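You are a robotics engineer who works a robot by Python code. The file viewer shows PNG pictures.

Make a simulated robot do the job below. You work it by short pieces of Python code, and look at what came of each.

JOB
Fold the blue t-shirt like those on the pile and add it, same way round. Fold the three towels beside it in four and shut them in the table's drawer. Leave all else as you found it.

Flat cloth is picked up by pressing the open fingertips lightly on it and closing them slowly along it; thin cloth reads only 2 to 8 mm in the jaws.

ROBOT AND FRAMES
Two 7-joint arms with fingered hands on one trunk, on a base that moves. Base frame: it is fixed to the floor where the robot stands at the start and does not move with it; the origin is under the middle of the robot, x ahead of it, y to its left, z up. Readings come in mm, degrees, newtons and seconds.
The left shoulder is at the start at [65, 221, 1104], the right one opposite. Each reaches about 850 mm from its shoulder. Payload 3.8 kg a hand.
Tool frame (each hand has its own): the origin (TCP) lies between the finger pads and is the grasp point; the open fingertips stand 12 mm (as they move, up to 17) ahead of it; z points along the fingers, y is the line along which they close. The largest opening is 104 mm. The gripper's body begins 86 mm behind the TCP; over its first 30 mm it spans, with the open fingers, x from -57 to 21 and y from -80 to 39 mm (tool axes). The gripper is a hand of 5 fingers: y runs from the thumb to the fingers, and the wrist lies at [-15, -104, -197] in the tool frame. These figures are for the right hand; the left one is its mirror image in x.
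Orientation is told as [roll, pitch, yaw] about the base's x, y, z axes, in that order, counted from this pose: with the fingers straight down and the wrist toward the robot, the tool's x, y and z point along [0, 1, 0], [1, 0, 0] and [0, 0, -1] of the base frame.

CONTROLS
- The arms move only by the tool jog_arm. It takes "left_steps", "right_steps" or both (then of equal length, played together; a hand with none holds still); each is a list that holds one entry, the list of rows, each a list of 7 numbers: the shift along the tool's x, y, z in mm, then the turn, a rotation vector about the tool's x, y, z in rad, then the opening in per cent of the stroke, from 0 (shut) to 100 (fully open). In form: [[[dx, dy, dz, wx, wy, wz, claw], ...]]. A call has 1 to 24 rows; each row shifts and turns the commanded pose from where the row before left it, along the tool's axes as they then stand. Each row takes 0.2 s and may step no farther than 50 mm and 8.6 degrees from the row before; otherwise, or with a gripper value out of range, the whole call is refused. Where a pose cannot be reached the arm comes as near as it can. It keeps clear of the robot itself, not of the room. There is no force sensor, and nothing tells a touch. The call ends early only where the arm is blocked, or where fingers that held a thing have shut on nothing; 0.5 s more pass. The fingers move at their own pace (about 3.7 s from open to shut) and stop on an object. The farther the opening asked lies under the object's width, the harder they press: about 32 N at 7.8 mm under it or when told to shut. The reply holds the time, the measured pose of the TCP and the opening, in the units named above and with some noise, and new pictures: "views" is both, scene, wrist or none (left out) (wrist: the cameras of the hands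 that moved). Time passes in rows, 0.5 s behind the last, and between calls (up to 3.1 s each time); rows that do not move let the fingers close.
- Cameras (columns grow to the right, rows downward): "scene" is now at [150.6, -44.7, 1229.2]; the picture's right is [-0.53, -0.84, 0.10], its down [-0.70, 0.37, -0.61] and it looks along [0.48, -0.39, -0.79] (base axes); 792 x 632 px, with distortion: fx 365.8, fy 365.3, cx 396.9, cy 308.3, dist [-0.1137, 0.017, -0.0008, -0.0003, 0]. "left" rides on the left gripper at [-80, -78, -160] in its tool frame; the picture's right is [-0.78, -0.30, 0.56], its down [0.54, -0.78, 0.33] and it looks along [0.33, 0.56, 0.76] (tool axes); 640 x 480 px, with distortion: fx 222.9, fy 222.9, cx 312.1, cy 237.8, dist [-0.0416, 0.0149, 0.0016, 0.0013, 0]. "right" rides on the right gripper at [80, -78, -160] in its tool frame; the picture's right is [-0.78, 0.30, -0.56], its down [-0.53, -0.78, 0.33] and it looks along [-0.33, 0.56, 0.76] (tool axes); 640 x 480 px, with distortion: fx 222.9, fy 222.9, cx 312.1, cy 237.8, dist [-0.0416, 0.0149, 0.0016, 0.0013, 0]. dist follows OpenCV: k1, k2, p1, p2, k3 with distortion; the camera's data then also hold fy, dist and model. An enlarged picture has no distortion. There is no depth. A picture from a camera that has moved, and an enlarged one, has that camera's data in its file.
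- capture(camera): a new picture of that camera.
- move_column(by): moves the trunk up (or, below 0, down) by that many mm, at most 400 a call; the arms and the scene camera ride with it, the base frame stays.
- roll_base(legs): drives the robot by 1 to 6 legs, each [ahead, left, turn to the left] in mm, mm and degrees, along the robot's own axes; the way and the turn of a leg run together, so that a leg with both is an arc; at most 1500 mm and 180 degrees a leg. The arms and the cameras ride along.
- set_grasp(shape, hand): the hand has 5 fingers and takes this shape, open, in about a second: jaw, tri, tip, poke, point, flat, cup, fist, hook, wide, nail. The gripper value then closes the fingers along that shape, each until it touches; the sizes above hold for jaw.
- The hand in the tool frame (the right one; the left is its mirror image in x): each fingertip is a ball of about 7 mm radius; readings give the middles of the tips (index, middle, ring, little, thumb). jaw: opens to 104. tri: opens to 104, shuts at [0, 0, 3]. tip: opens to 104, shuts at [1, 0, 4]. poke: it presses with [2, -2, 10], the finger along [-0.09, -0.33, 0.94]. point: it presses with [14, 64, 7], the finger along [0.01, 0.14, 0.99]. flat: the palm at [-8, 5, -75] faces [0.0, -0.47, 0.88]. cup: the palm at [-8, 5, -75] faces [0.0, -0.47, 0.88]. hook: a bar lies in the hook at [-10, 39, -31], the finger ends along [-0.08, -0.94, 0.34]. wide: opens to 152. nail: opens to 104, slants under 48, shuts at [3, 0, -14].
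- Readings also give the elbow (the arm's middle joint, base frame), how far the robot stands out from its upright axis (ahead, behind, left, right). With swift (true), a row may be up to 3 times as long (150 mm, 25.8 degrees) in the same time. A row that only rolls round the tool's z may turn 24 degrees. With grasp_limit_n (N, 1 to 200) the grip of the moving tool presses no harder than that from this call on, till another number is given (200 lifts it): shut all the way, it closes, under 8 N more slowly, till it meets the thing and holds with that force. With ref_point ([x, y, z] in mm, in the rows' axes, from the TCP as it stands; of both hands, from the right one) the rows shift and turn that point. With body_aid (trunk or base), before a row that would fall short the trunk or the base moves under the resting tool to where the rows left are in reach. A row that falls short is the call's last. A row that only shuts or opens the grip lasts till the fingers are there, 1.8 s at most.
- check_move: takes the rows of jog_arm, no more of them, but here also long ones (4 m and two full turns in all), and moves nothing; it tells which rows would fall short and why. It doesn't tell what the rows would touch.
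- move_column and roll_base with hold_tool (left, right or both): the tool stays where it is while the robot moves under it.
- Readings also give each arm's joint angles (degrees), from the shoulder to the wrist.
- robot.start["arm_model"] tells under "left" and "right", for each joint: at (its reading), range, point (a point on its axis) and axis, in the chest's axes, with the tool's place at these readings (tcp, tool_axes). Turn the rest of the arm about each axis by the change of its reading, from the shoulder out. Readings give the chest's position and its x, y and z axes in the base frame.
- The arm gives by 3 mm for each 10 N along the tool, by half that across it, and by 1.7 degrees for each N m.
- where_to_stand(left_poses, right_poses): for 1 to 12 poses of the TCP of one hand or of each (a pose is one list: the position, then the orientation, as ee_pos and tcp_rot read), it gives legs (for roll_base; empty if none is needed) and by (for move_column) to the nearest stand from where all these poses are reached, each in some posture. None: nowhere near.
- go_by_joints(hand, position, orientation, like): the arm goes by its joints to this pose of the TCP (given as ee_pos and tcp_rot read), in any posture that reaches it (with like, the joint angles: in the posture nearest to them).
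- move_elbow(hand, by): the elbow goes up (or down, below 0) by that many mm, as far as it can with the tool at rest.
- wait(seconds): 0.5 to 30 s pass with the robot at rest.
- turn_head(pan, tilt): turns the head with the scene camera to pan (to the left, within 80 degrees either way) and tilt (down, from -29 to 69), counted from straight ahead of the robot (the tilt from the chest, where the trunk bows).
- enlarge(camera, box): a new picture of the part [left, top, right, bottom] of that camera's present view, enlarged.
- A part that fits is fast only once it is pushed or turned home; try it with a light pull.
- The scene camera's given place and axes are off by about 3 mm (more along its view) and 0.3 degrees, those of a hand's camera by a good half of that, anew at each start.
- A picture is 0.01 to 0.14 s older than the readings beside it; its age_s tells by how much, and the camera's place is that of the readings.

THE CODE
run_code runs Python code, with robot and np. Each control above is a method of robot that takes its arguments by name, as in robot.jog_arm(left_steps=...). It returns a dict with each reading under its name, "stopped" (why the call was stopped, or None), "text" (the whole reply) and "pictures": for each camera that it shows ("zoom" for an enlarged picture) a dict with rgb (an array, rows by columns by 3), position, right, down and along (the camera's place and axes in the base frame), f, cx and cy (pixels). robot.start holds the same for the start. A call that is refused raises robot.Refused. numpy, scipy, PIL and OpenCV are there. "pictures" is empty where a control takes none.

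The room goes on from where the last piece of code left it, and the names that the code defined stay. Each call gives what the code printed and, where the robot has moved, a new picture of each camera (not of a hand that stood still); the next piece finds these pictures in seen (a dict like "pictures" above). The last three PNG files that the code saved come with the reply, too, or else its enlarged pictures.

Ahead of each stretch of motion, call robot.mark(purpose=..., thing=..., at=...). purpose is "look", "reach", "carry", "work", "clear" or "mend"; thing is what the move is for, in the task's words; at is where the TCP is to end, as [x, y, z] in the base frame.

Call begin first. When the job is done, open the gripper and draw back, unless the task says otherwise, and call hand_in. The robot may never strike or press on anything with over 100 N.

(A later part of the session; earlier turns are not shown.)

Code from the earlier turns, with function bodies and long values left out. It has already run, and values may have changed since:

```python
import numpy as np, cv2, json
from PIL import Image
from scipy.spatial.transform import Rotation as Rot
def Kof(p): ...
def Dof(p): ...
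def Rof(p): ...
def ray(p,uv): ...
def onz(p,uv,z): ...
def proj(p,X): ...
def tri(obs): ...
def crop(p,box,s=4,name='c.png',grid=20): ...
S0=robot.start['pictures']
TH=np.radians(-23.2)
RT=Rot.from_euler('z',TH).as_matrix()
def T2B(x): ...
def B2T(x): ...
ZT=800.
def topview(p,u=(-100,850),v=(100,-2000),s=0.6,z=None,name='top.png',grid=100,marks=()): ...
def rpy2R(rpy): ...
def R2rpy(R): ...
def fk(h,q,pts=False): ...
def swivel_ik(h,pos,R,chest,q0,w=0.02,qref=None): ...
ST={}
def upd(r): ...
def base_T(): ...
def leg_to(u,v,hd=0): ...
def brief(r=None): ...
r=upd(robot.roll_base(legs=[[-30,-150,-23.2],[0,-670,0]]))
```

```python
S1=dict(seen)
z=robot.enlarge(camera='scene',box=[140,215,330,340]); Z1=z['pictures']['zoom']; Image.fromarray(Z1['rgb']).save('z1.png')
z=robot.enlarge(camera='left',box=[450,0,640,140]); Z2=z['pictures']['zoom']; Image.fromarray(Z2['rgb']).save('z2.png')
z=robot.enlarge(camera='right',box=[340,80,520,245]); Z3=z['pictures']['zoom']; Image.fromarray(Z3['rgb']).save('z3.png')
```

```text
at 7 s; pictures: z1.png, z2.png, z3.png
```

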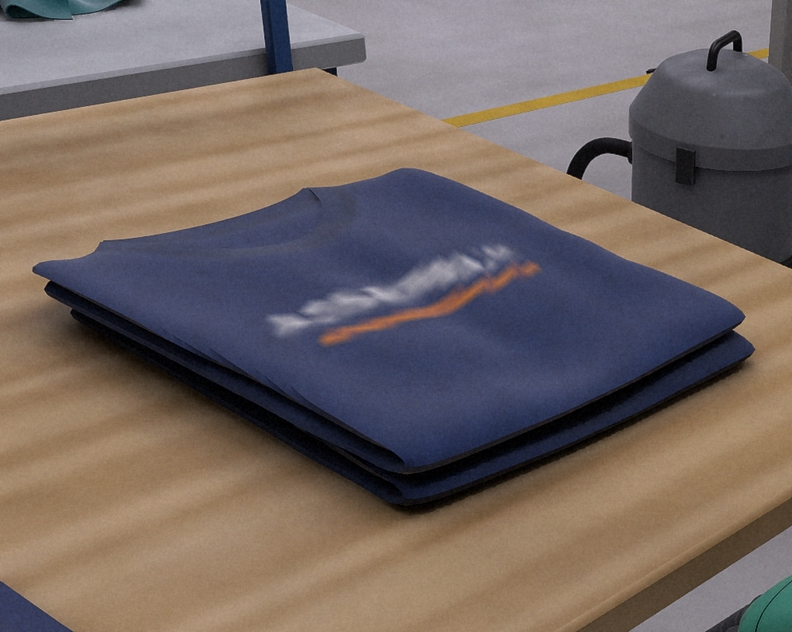

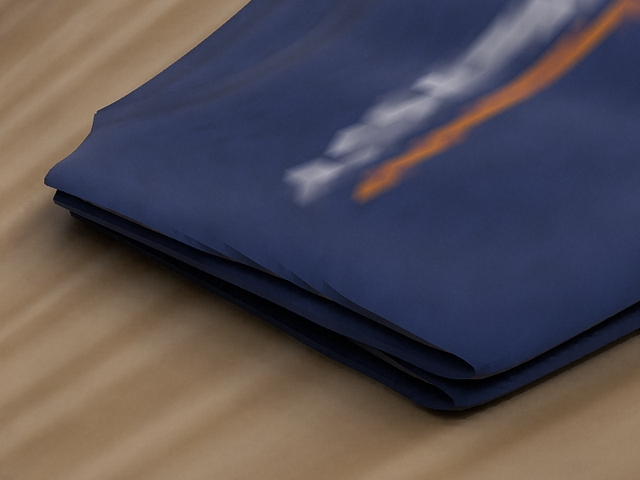

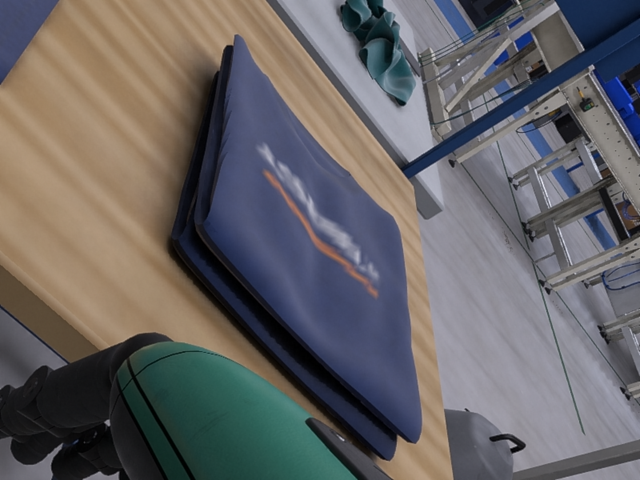

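```python
def triT(obs):
    X,e=tri(obs); return B2T(X),e
def onT(p,uv,z=None): return B2T(onz(p,uv,ZT if z is None else z))
print('far-left top',triT([(Z1,(34,269)),(Z2,(45,181)),(Z3,(237,35))]))
print('collar L',triT([(Z1,(103,241)),(Z2,(97,112))]))
print('near-left top',triT([(Z1,(412,470)),(Z2,(478,375)),(Z3,(199,225))]))
print('near-left bottom',triT([(Z1,(410,505)),(Z2,(455,408)),(Z3,(173,241))]))
print('near-right top',triT([(Z1,(745,317)),(Z3,(415,442))]))
print('near-right bottom',triT([(Z1,(754,348)),(Z3,(388,459))]))
print('far-right top',triT([(Z1,(408,169)),(Z3,(393,216))]))
print('hem near',triT([(S1['scene'],(161,362)),(S1['left'],(486,177)),(S1['right'],(320,106))]))
print('hem far',triT([(S1['scene'],(51,271)),(S1['left'],(378,81)),(S1['right'],(366,41))]))
print('table corner',onT(S1['scene'],(384,288)),onT(S1['scene'],(211,215)),onT(S1['scene'],(0,531)),onT(S1['scene'],(200,393)))
topview(S1['scene'],u=(-50,800),v=(-1000,-2000),s=1,z=845,name='a.png')
topview(S1['left'],u=(-50,800),v=(-500,-2000),s=.8,z=800,name='b.png')
```

```text
far-left top (array([  397.8, -1460.9,   852.5]), array([2.3, 4.8, 6.6]))
collar L (array([  442.5, -1527.1,   837.5]), array([1.4, 1.4]))
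near-left top (array([  105.7, -1474. ,   844.8]), array([3.9, 4.9, 7.3]))
near-left bottom (array([  106.7, -1472.3,   824.4]), array([3.7, 5.2, 7.2]))
near-right top (array([  102.8, -1721.2,   848.5]), array([5.8, 5.8]))
near-right bottom (array([   95.4, -1722.8,   828. ]), array([6.3, 6.3]))
far-right top (array([  383.7, -1696.1,   861. ]), array([6.6, 6.6]))
hem near (array([  108.2, -1320.8,   817.6]), array([1.2, 4.6, 5. ]))
hem far (array([  563.4, -1316.3,   824.1]), array([2. , 6.3, 8.1]))
table corner [   -3.4 -1887.2   800. ] [  746.7 -1887.1   800. ] [   -7.8 -1041.4   800. ] [   13.4 -1329.9   800. ]
at 7 s; pictures: a.png, b.png
```

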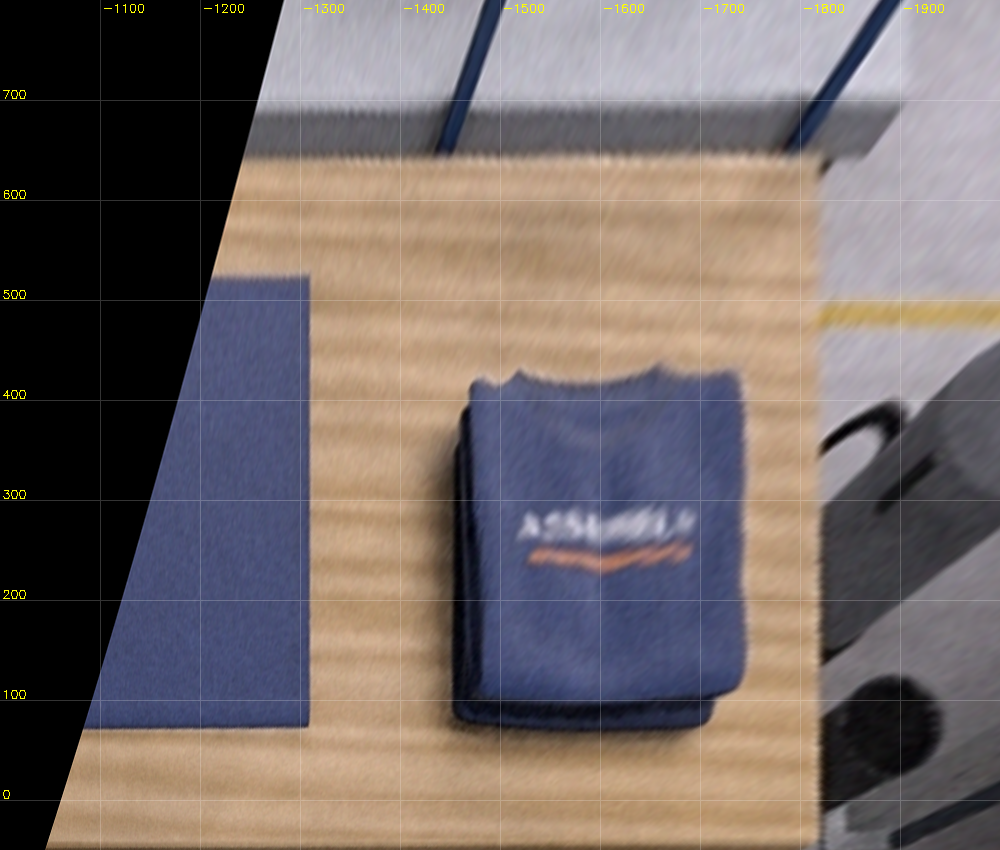

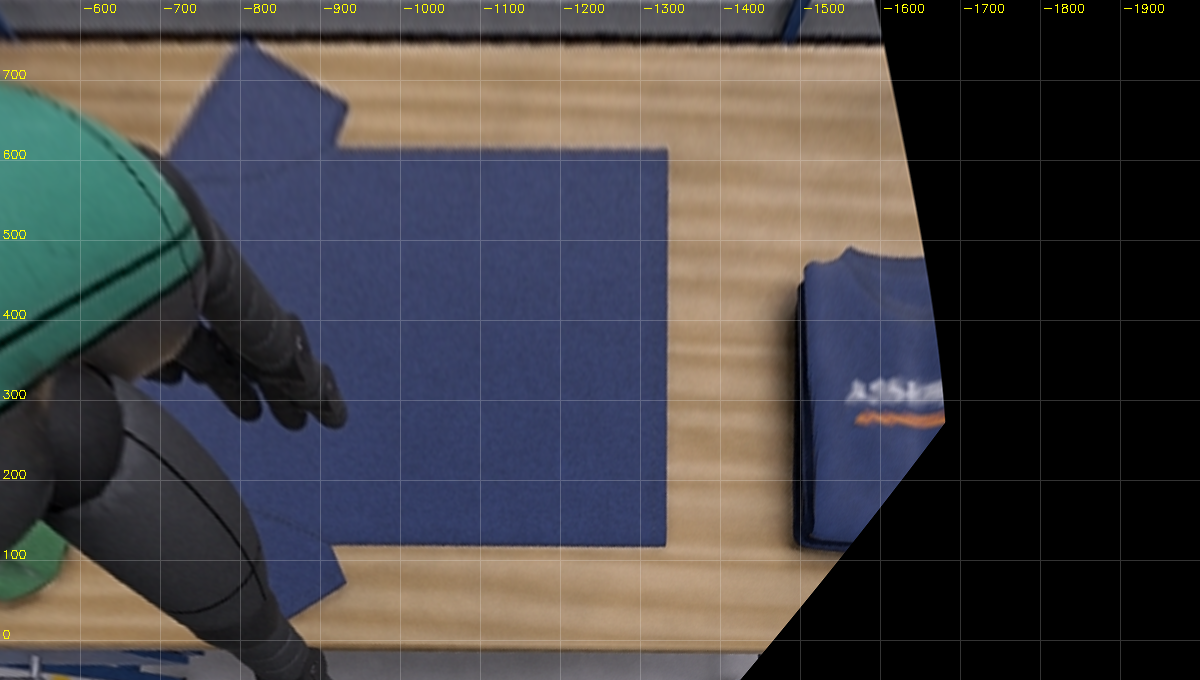

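```python
def fl(x): return [float(a) for a in x]
robot.mark(purpose="reach",thing="blue t-shirt",at=fl(T2B([-208,-1392,982])))
r=upd(robot.move_column(by=120)); brief(); print(ST['chest position'],ST['chest axes'],ST['stands out'],ST['trunk travel left (down, up)'])
def chest(): return np.array(ST['chest position']),np.array(ST['chest axes']).T
def RTr(rpy): return RT@rpy2R(rpy)
for h,pos in (('left',[20,-800,980]),('right',[100,-1310,980])):
    for q0 in ([40,60,-35,100,48,-65,40],[40,75,-45,100,48,-58,48]):
        print(h,swivel_ik(h,T2B(pos),RTr([0,0,0]),chest(),q0))
```

```text
t 9.4 stopped None base(T) [ -549.3 -1003.1     1.4] chest z 1234.0
  left T [  -40.9 -1063.7  1247.3] rpyT [0.  0.7 1.2] open 103.7 q [ 118.    9.  -84.   80. -102.   92. -111.] elb [-264. -757. 1358.]
  right T [ -208.3 -1391.7   980.9] rpyT [0.1 0.  2.1] open 103.7 q [ 17. 134. -48. 138.  47. -10.  71.] elb [ -534. -1450.  1419.]
[-323.8, -747.5, 1234.0] [[0.9273, -0.369, -0.0622], [0.3698, 0.9291, 0.0003], [0.0577, -0.0233, 0.9981]] [590.0, 370.0, 350.0, 520.0] [-306.0, 151.0]
left (array([ 52.5,  41.8, -45.9,  99.6,  38.7, -78. ,  39.3]), np.float64(0.0026064245555134456), np.float64(0.0013294321503027839), array([  36. , -460.1, 1095.2]))
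left (array([ 58.3,  45.3, -53.9,  99.6,  42.5, -74.8,  43.1]), np.float64(0.0035707855914864383), np.float64(0.0017186666691567766), array([  43.4, -450.1, 1117.6]))
right (array([ 57.4,  44. , -41.4,  76.5,  47.3, -68.1,  20.5]), np.float64(0.0065787122561383965), np.float64(0.00225127637687345), array([ -258.6, -1214.6,  1117.6]))
right (array([ 62. ,  47.1, -49.9,  76.5,  51.7, -65.1,  23.3]), np.float64(0.007882201440170012), np.float64(0.0029716650715069714), array([ -262.6, -1223.6,  1135.1]))
at 9 s; pictures: scene, right, left
```

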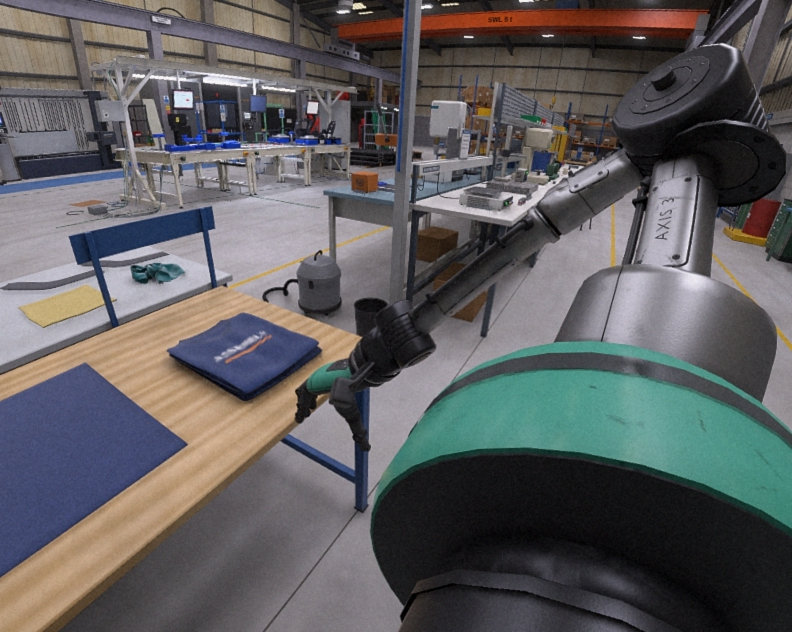

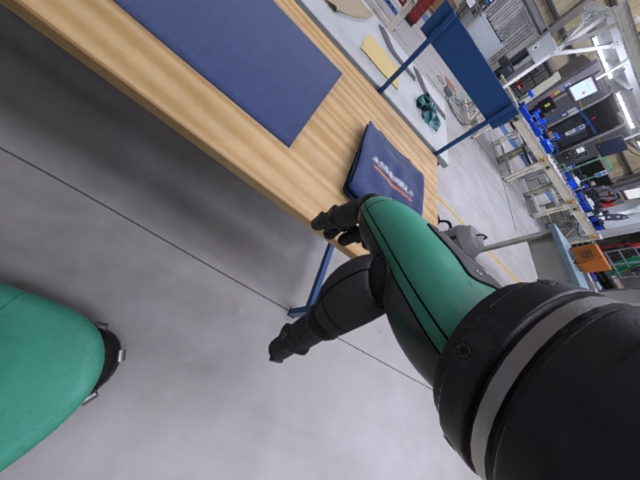

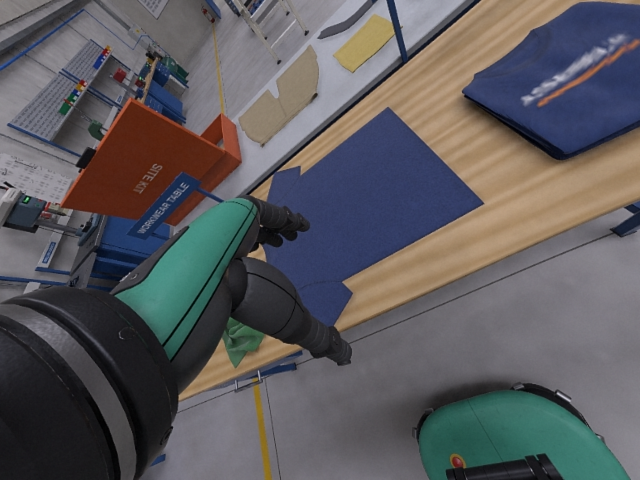

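```python
S2=dict(seen)
def gbj(h,posT,rpyT,like):
    return upd(robot.go_by_joints(hand=h,position=fl(T2B(posT)),orientation=fl(R2rpy(RTr(rpyT))),like=fl(like)))
robot.mark(purpose="reach",thing="blue t-shirt",at=fl(T2B([-60,-760,980])))
r=gbj('left',[-60,-760,980],[0,0,0],[45,50,-45,110,42,-75,45]); brief()
robot.mark(purpose="reach",thing="blue t-shirt",at=fl(T2B([20,-1320,980])))
r=gbj('right',[20,-1320,980],[0,0,0],[50,50,-45,90,50,-68,30]); brief()
r=upd(robot.turn_head(pan=0,tilt=38))
```

```text
t 13.4 stopped None base(T) [ -549.3 -1003.1     1.4] chest z 1233.8
  left T [ -60.4 -759.8  980. ] rpyT [ 0.  -0.2  0.2] open 103.7 q [ 41.  59. -40. 119.  44. -76.  45.] elb [-414. -539. 1114.]
  right T [ -208.5 -1391.1   982.1] rpyT [0.1 0.  2.1] open 103.7 q [ 17. 134. -48. 138.  47. -10.  71.] elb [ -535. -1449.  1420.]
t 16.2 stopped None base(T) [ -549.3 -1003.1     1.4] chest z 1234.8
  left T [ -60.1 -759.7  979.8] rpyT [ 0.1 -0.2  0.1] open 103.7 q [ 41.  59. -40. 118.  43. -76.  45.] elb [-414. -539. 1115.]
  right T [   20.1 -1319.9   979.6] rpyT [-0.2 -0.1  0. ] open 103.7 q [ 45.  59. -37.  99.  51. -68.  30.] elb [ -384. -1463.  1125.]
at 18 s; pictures: scene, right, left
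```

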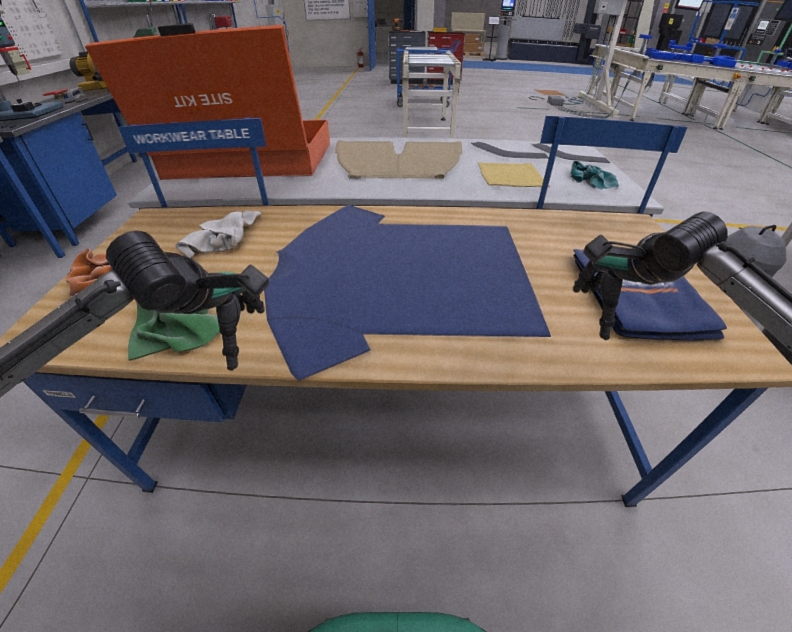

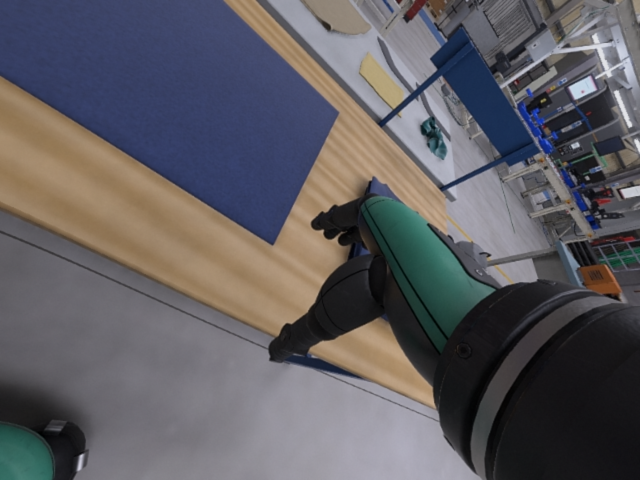

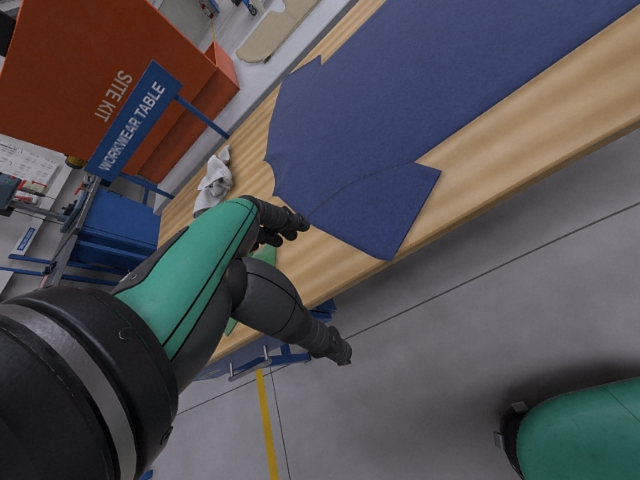

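```python
S3=dict(seen); p=S3['scene']
print(B2T(p['position']))
print('hem near',triT([(p,(550,336)),(S3['right'],(273,245))]),triT([(S2['left'],(484,203)),(S3['right'],(273,245))]))
print('hem far',triT([(p,(507,227)),(S3['right'],(339,113))]))
print('sleeve tip',triT([(p,(299,379)),(S3['left'],(392,260))]))
print('sleeve low',triT([(p,(370,349)),(S3['left'],(441,171))]))
print('armpit',triT([(p,(363,333)),(S3['left'],(416,162))]))
for uv in [(550,336),(507,227),(299,379),(370,349),(363,333)]: print(onT(p,uv,802))
print(onT(S3['right'],(273,245),802),onT(S3['left'],(392,260),802),onT(S3['left'],(441,171),802))
topview(p,u=(-60,800),v=(-500,-1850),s=.9,z=802,name='a.png')
```

```text
[ -436.8 -1001.2  1374.8]
hem near (array([  129.6, -1325.9,   800.4]), array([0.9, 0.9])) (array([   87.2, -1306.5,   878.9]), array([1.1, 1.1]))
hem far (array([  584. , -1317.8,   824.7]), array([4.1, 4.1]))
sleeve tip (array([ -18.9, -804.6,  822.3]), array([0.3, 0.3]))
sleeve low (array([  64.9, -932.1,  818.4]), array([0.4, 0.4]))
armpit (array([  99.6, -914.5,  827.6]), array([1.6, 1.6]))
[  127.4 -1325.7   802. ]
[  617.5 -1327.6   802. ]
[  -3.7 -797.2  802. ]
[  80.1 -930.2  802. ]
[ 126.9 -910.9  802. ]
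[  129.3 -1324.8   802. ] [ -11.1 -802.6  802. ] [  74.8 -936.6  802. ]
at 18 s; pictures: a.png
```

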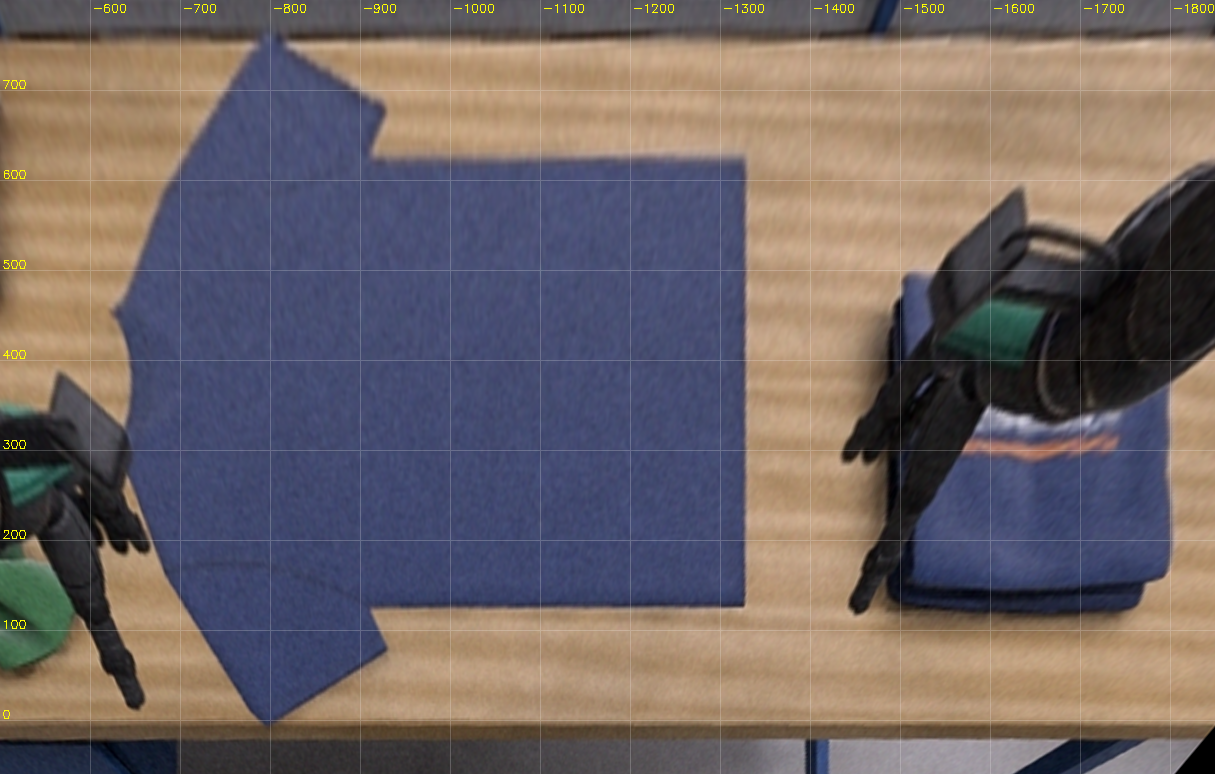

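```python
from scipy.spatial.transform import Slerp
CMD={}
def meas(h): return B2T(ST[h+'_ee_pos']),RT.T@rpy2R(ST[h+'_tcp_rot'])
def sync(hs=('left','right'),claw=None):
    for h in hs:
        p,R=meas(h); c=CMD[h][2] if h in CMD else 100.
        CMD[h]=(p,R,c)
def pose(p,rpy=(0,0,0),c=None):
    R=np.array(rpy,float); R=R if R.shape==(3,3) else rpy2R(rpy)
    return (np.array(p,float),R,c)
def nrows(a,b,step,ang):
    return max(1,int(np.ceil(np.linalg.norm(b[0]-a[0])/step)),int(np.ceil(np.degrees(Rot.from_matrix(a[1].T@b[1]).magnitude())/ang)))
def lerp(a,b,n,cjump=True):
    s=Slerp([0,1],Rot.from_matrix([a[1],b[1]])); cb=a[2] if b[2] is None else b[2]
    return [(a[0]+(b[0]-a[0])*k/n,s(k/n).as_matrix(),cb if cjump else a[2]+(cb-a[2])*k/n) for k in range(1,n+1)]
def build(L=None,R=None,step=45,ang=8,cjump=True):
    W={h:w for h,w in (('left',L),('right',R)) if w}; out={h:[] for h in W}; cur={h:CMD[h] for h in W}
    m=len(next(iter(W.values()))); steps=step if hasattr(step,'__len__') else [step]*m
    for i in range(m):
        n=max(nrows(cur[h],W[h][i],steps[i],ang) for h in W)
        for h in W:
            out[h]+=lerp(cur[h],W[h][i],n,cjump); cur[h]=out[h][-1]
    return out
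def torows(h,P,start=None):
    p,R,c=CMD[h] if start is None else start; rows=[]
    for q,Q,cc in P:
        rows.append(fl(np.r_[R.T@(q-p),Rot.from_matrix(R.T@Q).as_rotvec(),np.clip(cc,0,100)])); p,R=q,Q
    return rows
def play(out,views=None,**kw):
    n=len(next(iter(out.values()))); k=int(np.ceil(n/24)); sz=int(np.ceil(n/k)); r=None
    for i in range(0,n,sz):
        a={h+'_steps':[torows(h,P[i:i+sz])] for h,P in out.items()}
        if views and i+sz>=n: a['views']=views
        r=upd(robot.jog_arm(**a,**kw))
        for h,P in out.items(): CMD[h]=P[i:i+sz][-1]
        if r['stopped']:
            print('STOPPED',r['stopped']); sync(tuple(out)); return r
    return r
def move(L=None,R=None,step=45,ang=8,views=None,cjump=True,**kw): return play(build(L,R,step,ang,cjump),views,**kw)
def check(out):
    n=len(next(iter(out.values()))); idx=np.unique(np.linspace(0,n-1,min(n,24)).round().astype(int))
    r=robot.check_move(**{h+'_steps':[torows(h,[P[i] for i in idx])] for h,P in out.items()}); print(r['text']); return r
def err():
    for h in CMD:
        p,R=meas(h); print(' ',h,'meas-cmd',p-CMD[h][0],'deg',np.degrees(Rot.from_matrix(R@CMD[h][1].T).as_rotvec()),'open',ST[h+'_opening'],'tips',ST[h+'_fingertips'])
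def roll(legs,**kw):
    r=upd(robot.roll_base(legs=legs,**kw)); sync(); return r
robot.mark(purpose="reach",thing="blue t-shirt",at=fl(T2B([44,-803,830])))
r=roll([leg_to(-440,-1030,0)]); brief()
out=build(L=[pose([44,-803,832],c=50)],R=[pose([169,-1302,832],c=50)],step=30)
check(out)
```

```text
t 20.1 stopped None base(T) [ -443.4 -1033.1     0.3] chest z 1234.7
  left T [  54.3 -799.4  980.1] rpyT [ 0.   0.  -1.3] open 103.7 q [ 42.  59. -40. 118.  44. -76.  45.] elb [-294. -571. 1115.]
  right T [  122.1 -1361.3   980.1] rpyT [-0.1  0.  -1.4] open 103.7 q [ 45.  59. -38.  99.  51. -68.  30.] elb [ -284. -1495.  1125.]
every row is in reach
left fingertips at the last pose, as now bent (base frame): [[363.0, -829.0, 829.0], [371.0, -814.0, 828.0], [378.0, -799.0, 832.0], [381.0, -784.0, 851.0], [258.0, -777.0, 830.0]]
right fingertips at the last pose, as now bent (base frame): [[286.0, -1325.0, 829.0], [280.0, -1342.0, 828.0], [274.0, -1357.0, 832.0], [266.0, -1370.0, 851.0], [176.0, -1285.0, 830.0]]
at 20 s; pictures: scene, right, left
```

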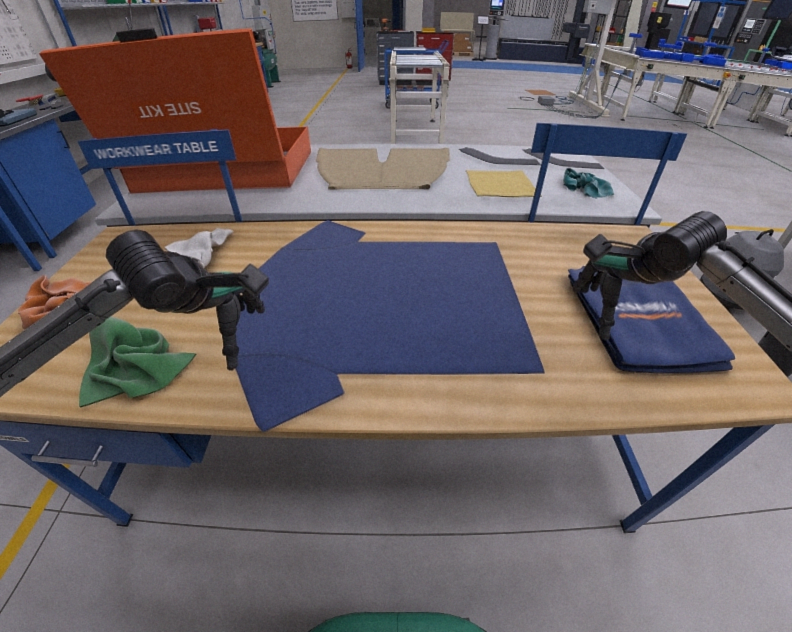

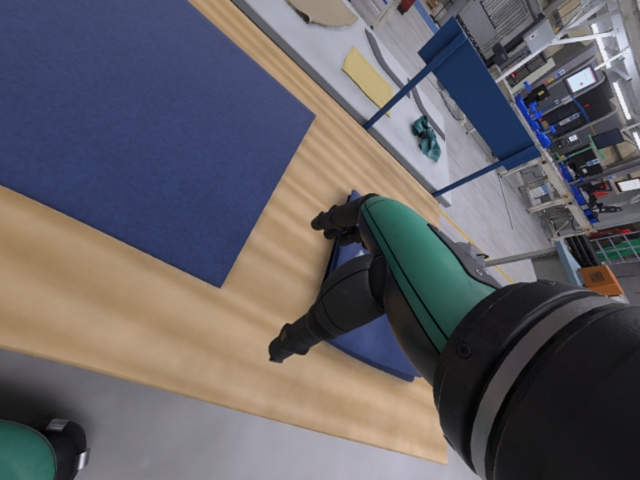

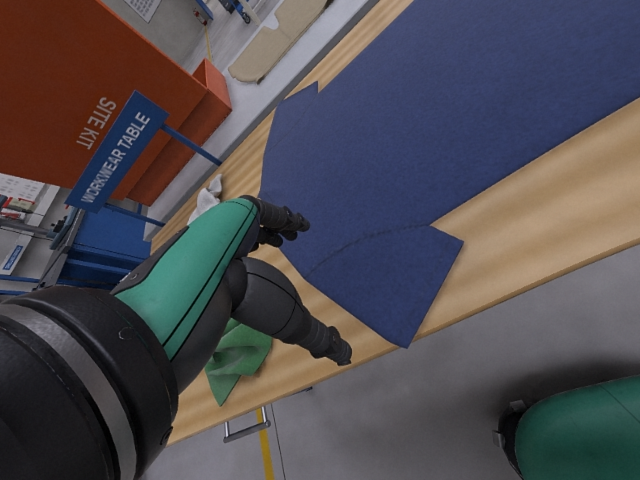

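```python
S4=dict(seen)
print(triT([(S3['left'],(392,260)),(S4['left'],(407,348))]),triT([(S3['left'],(441,171)),(S4['left'],(464,241))]),triT([(S3['left'],(416,162)),(S4['left'],(430,225))]))
print(triT([(S3['right'],(273,245)),(S4['right'],(219,287))]))
print(triT([(S4['scene'],(543,372)),(S4['right'],(219,287))]),triT([(S4['scene'],(262,429)),(S4['left'],(407,348))]),triT([(S4['scene'],(344,393)),(S4['left'],(464,241))]))
for c,uv in (('left',(407,348)),('left',(464,241)),('left',(430,225)),('right',(219,287)),('scene',(262,429)),('scene',(344,393)),('scene',(543,372))): print(c,onT(S4[c],uv,803))
```

```text
(array([ -12.4, -802.4,  806.3]), array([0.7, 0.7])) (array([  72.5, -936.1,  805.5]), array([0.5, 0.5])) (array([ 117.4, -918.4,  802.3]), array([1.3, 1.3]))
(array([  124. , -1321.3,   812.2]), array([0.9, 0.9]))
(array([  125.6, -1322. ,   805. ]), array([0.8, 0.8])) (array([ -13.4, -803.9,  822.8]), array([1.7, 1.7])) (array([  68.2, -933.8,  817.1]), array([1., 1.]))
left [ -12. -801.  803.]
left [  73.  -937.1  803. ]
left [ 117.5 -917.2  803. ]
right [  126.5 -1321.6   803. ]
scene [  -2.4 -793.9  803. ]
scene [  77.4 -930.6  803. ]
scene [  126.8 -1323.7   803. ]
at 20 s; pictures: none, as the robot has not moved
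```

```python
robot.mark(purpose="reach",thing="blue t-shirt",at=fl(T2B([42,-805,834])))
r=move(L=[pose([42,-805,880],c=50),pose([42,-805,834])],R=[pose([168,-1298,880],c=50),pose([168,-1298,834])],step=[22,12])
brief(); err()
```

```text
t 23.2 stopped None base(T) [ -443.4 -1033.      0.3] chest z 1234.7
  left T [  42.2 -805.5  833.8] rpyT [-0.1  0.1 -0.1] open 51.7 q [ 28.  54. -47. 110.  26. -60.  51.] elb [-318. -587. 1070.]
  right T [  167.9 -1297.9   833.9] rpyT [ 0.1 -0.1  0.1] open 50.3 q [ 43.  40. -46.  78.  36. -54.  30.] elb [ -246. -1424.  1062.]
  left meas-cmd [ 0.2 -0.5 -0.2] deg [-0.1  0.1 -0.1] open 51.7 tips [[-5.7, 32.8, 4.0], [11.2, 33.0, 3.6], [27.8, 34.8, -0.7], [43.4, 35.0, -12.2], [0.1, -34.3, 3.3]]
  right meas-cmd [-0.1  0.1 -0.1] deg [ 0.1 -0.1  0.1] open 50.3 tips [[6.1, 33.0, 4.3], [-11.1, 32.5, 3.5], [-26.7, 34.5, -0.1], [-43.7, 36.9, -12.5], [-0.7, -33.8, 3.5]]
at 23 s; pictures: scene, right, left
```

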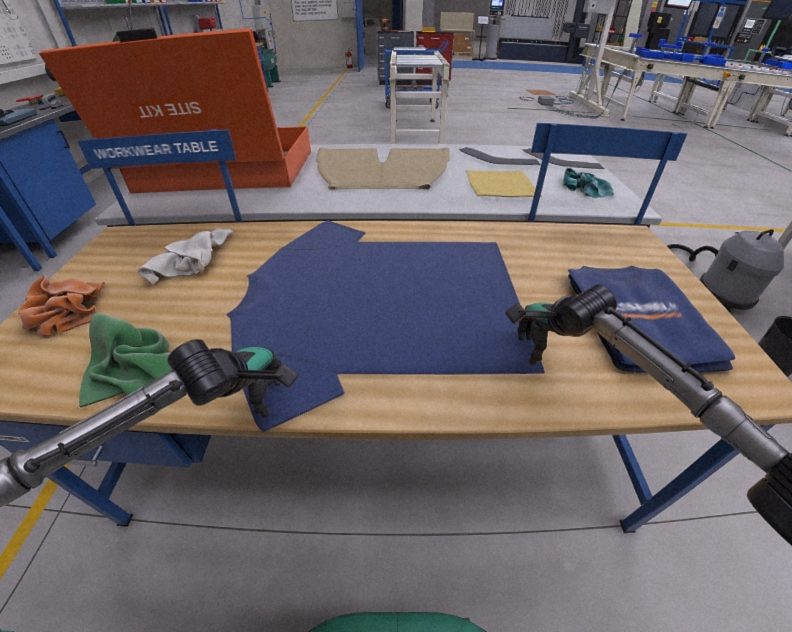

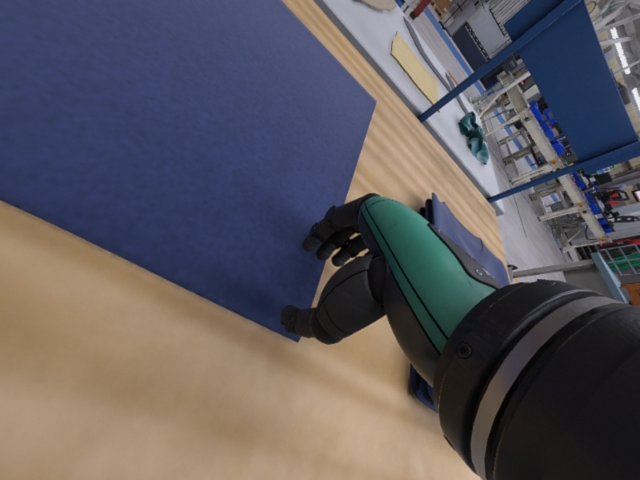

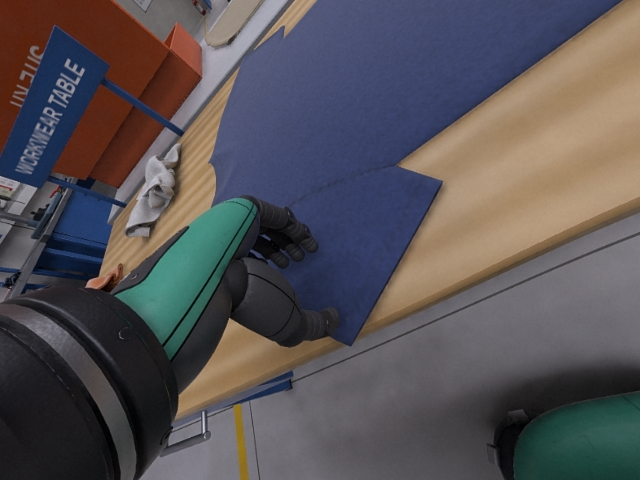

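```python
S5=dict(seen)
print(triT([(S3['left'],(392,260)),(S4['left'],(407,348)),(S5['left'],(351,346))]),triT([(S3['left'],(441,171)),(S4['left'],(464,241)),(S5['left'],(443,181))]))
print(triT([(S3['right'],(273,245)),(S4['right'],(219,287)),(S5['right'],(299,342))]))
robot.mark(purpose="reach",thing="blue t-shirt",at=fl(T2B([42,-805,815])))
r=move(L=[pose([42,-805,816])],R=[pose([168,-1298,816])],step=6)
brief(); err()
```

```text
(array([ -12.9, -802.5,  808.7]), array([1. , 0.7, 0.6])) (array([  72.5, -935.7,  806. ]), array([0.2, 0.9, 0.8]))
(array([  123.3, -1321.1,   813.4]), array([0.9, 1. , 0.4]))
t 24.2 stopped None base(T) [ -443.4 -1033.      0.3] chest z 1234.7
  left T [  42.5 -805.4  815.2] rpyT [-0.1  0.1 -0.1] open 51.7 q [ 27.  53. -48. 107.  24. -58.  51.] elb [-319. -591. 1063.]
  right T [  168.8 -1297.7   817.9] rpyT [ 0.2 -0.3  0.1] open 50.3 q [ 42.  39. -46.  75.  35. -52.  30.] elb [ -246. -1420.  1057.]
  left meas-cmd [ 0.5 -0.4 -0.8] deg [-0.1  0.1 -0.1] open 51.7 tips [[-5.7, 32.8, 4.0], [11.2, 33.0, 3.6], [27.8, 34.8, -0.7], [43.4, 35.0, -12.2], [0.1, -34.3, 3.3]]
  right meas-cmd [0.8 0.3 1.9] deg [ 0.2 -0.3  0.1] open 50.3 tips [[6.1, 33.0, 4.3], [-11.1, 32.5, 3.5], [-26.7, 34.5, -0.1], [-43.7, 36.9, -12.5], [-0.7, -33.8, 3.5]]
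at 24 s; pictures: scene, right, left
```

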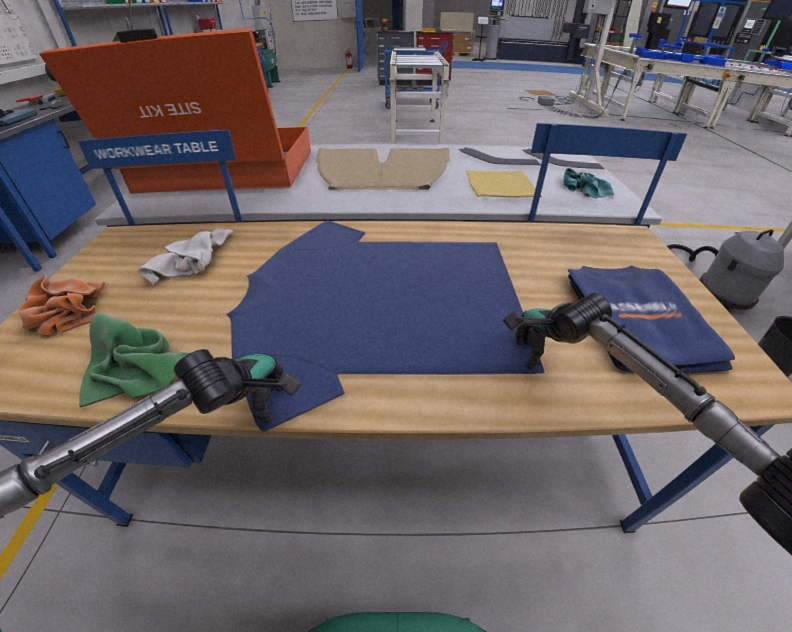

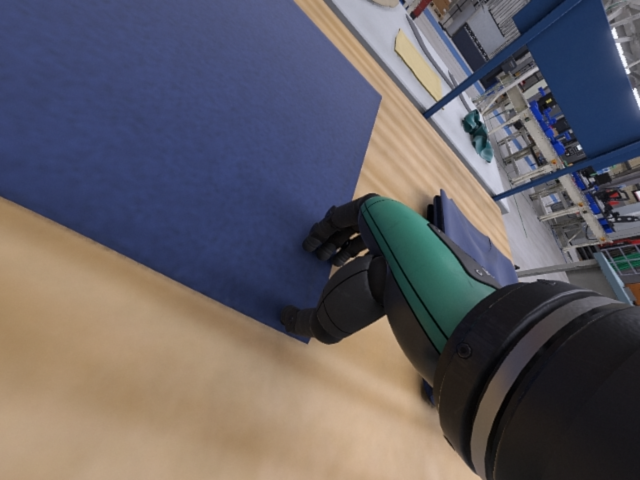

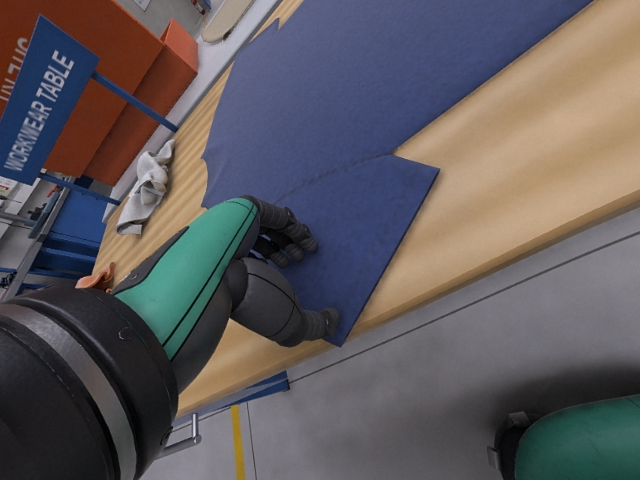

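```python
r=move(L=[pose([42,-805,811])],step=3)
err()
```

```text
left meas-cmd [ 0.3 -0.6  1.7] deg [-0.1  0.  -0.1] open 51.7 tips [[-5.7, 32.8, 4.0], [11.2, 33.0, 3.6], [27.8, 34.8, -0.7], [43.4, 35.0, -12.2], [0.1, -34.3, 3.3]]
  right meas-cmd [0.5 0.1 2.1] deg [ 0.1 -0.4  0.1] open 51.7 tips [[6.1, 33.0, 4.3], [-11.1, 32.5, 3.5], [-26.7, 34.5, -0.1], [-43.7, 36.9, -12.5], [-0.7, -33.8, 3.5]]
at 25 s; pictures: scene
```

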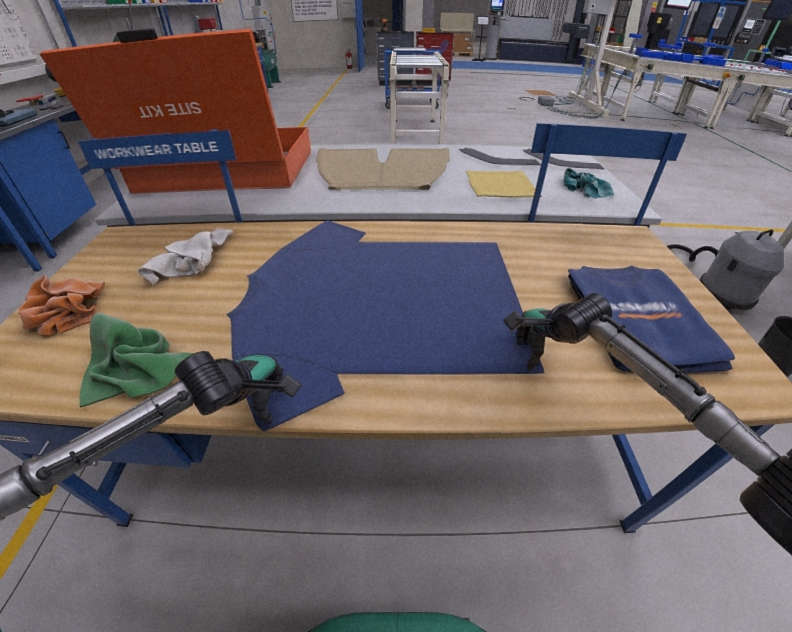

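```python
ZC={'left':813.,'right':818.3}
def closing(hs,n=10,c1=0,shift=None,hold=2):
    out={}
    for h in hs:
        p,R,c=CMD[h]; s=np.zeros(3) if not shift or h not in shift else np.array(shift[h],float)
        out[h]=[(p+s*k/n,R,c+(c1-c)*k/n) for k in range(1,n+1)]+[(p+s,R,c1)]*hold
    return out
robot.mark(purpose="work",thing="blue t-shirt",at=fl(T2B([42,-805,811])))
r=play(closing(('left','right'),n=11,hold=1))
brief(); err()
z=robot.enlarge(camera='left',box=[230,170,450,370]); Image.fromarray(z['pictures']['zoom']['rgb']).save('z2.png')
z=robot.enlarge(camera='right',box=[190,170,410,370]); Image.fromarray(z['pictures']['zoom']['rgb']).save('z3.png')
```

```text
t 28.9 stopped None base(T) [ -443.4 -1033.      0.3] chest z 1234.7
  left T [  42.1 -806.1  812.6] rpyT [-0.3 -0.1 -0.1] open 5.8 q [ 27.  53. -48. 107.  24. -58.  51.] elb [-320. -592. 1062.]
  right T [  168.2 -1297.4   817.4] rpyT [ 0.2 -0.2  0.1] open 6.5 q [ 42.  39. -46.  76.  35. -52.  30.] elb [ -246. -1420.  1057.]
  left meas-cmd [ 0.1 -1.1  1.6] deg [-0.3 -0.1 -0.1] open 5.8 tips [[-8.5, 11.8, 3.1], [10.9, 9.1, 2.7], [27.0, 6.2, 0.6], [43.4, 7.4, -12.0], [-1.8, 5.0, -3.1]]
  right meas-cmd [0.2 0.6 1.4] deg [ 0.2 -0.2  0.1] open 6.5 tips [[14.2, 7.3, 1.5], [-11.8, 12.3, 2.8], [-26.0, 7.0, 1.2], [-42.8, 8.6, -11.8], [0.3, 2.5, -3.1]]
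at 29 s; pictures: scene, right, left, z2.png, z3.png
```

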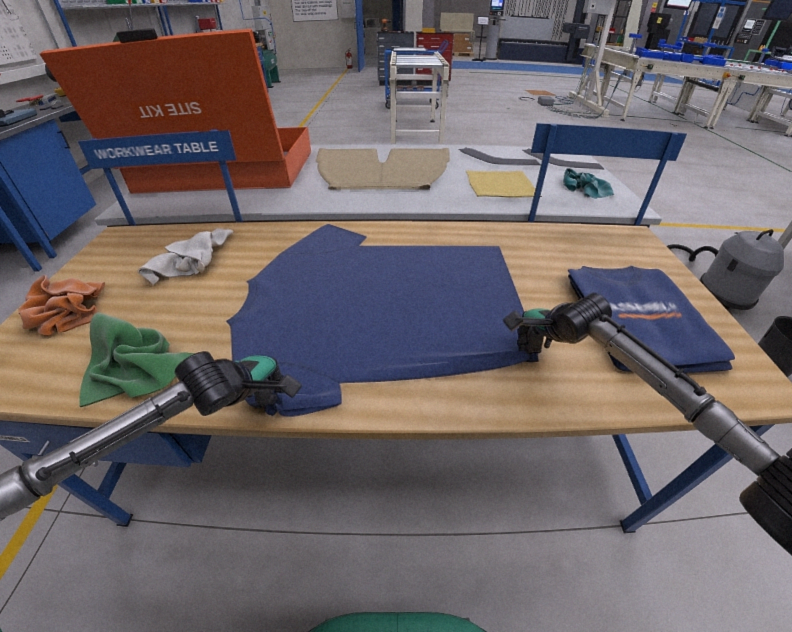

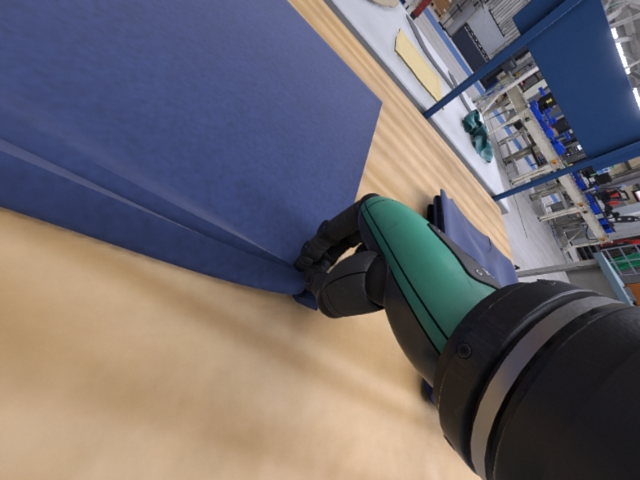

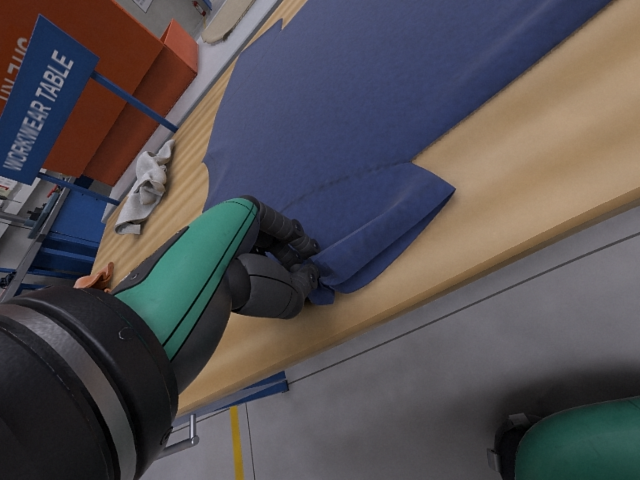

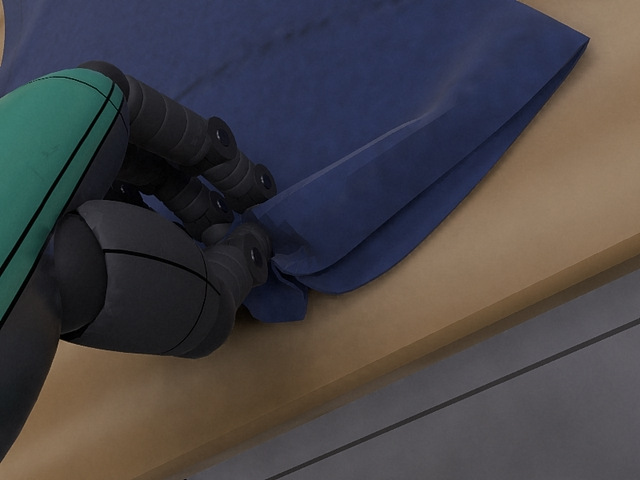

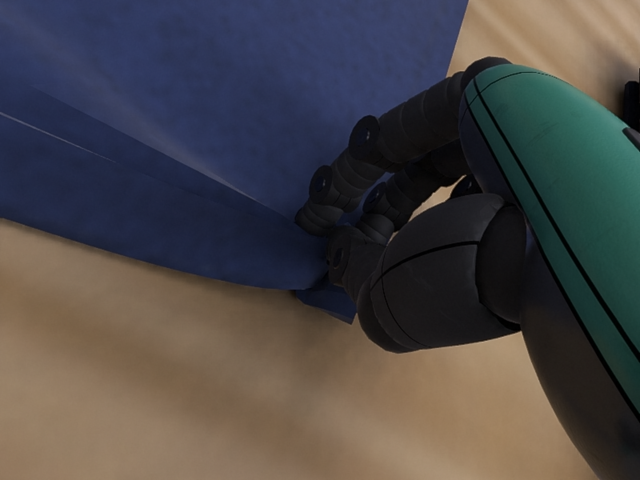

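```python
robot.mark(purpose="work",thing="blue t-shirt",at=fl(T2B([-136,-803,850])))
out=build(L=[pose([36,-805,835]),pose([-136,-803,850])],R=[pose([162,-1298,838]),pose([-10,-1300,845])],step=[10,20])
check(out)
r=play(out); brief(); err()
p=robot.capture(camera='scene')['pictures']['scene']
topview(p,u=(-250,800),v=(-500,-1550),s=.9,z=805,name='a.png');
```

```text
every row is in reach
left fingertips at the last pose, as now bent (base frame): [[156.0, -743.0, 846.0], [161.0, -723.0, 846.0], [162.0, -708.0, 850.0], [170.0, -694.0, 862.0], [152.0, -733.0, 853.0]]
right fingertips at the last pose, as now bent (base frame): [[77.0, -1237.0, 841.0], [75.0, -1252.0, 840.0], [63.0, -1263.0, 844.0], [57.0, -1278.0, 857.0], [69.0, -1243.0, 849.0]]
t 32.3 stopped None base(T) [ -443.4 -1033.      0.3] chest z 1235.6
  left T [-135.9 -804.1  850.2] rpyT [0.  0.  0.1] open 2.0 q [  4.  82. -47. 143.   8. -60.  81.] elb [-394. -526. 1171.]
  right T [   -9.9 -1299.6   846.2] rpyT [-0.1 -0.1  0.2] open 2.7 q [ 16.  69. -40. 121.  27. -55.  56.] elb [ -362. -1518.  1117.]
  left meas-cmd [ 0.1 -1.1  0.2] deg [0.  0.  0.1] open 2.0 tips [[-9.1, 14.2, 4.5], [10.9, 10.3, 4.7], [27.4, 3.8, -0.7], [43.7, 6.2, -12.6], [-2.5, 6.1, -3.2]]
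  right meas-cmd [0.1 0.4 1.2] deg [-0.1 -0.1  0.2] open 2.7 tips [[7.4, 7.6, 4.9], [-11.3, 14.3, 6.1], [-27.9, 4.0, 0.5], [-40.8, 5.7, -12.1], [-4.1, 5.4, -3.1]]
at 32 s; pictures: scene, right, left, a.png
```

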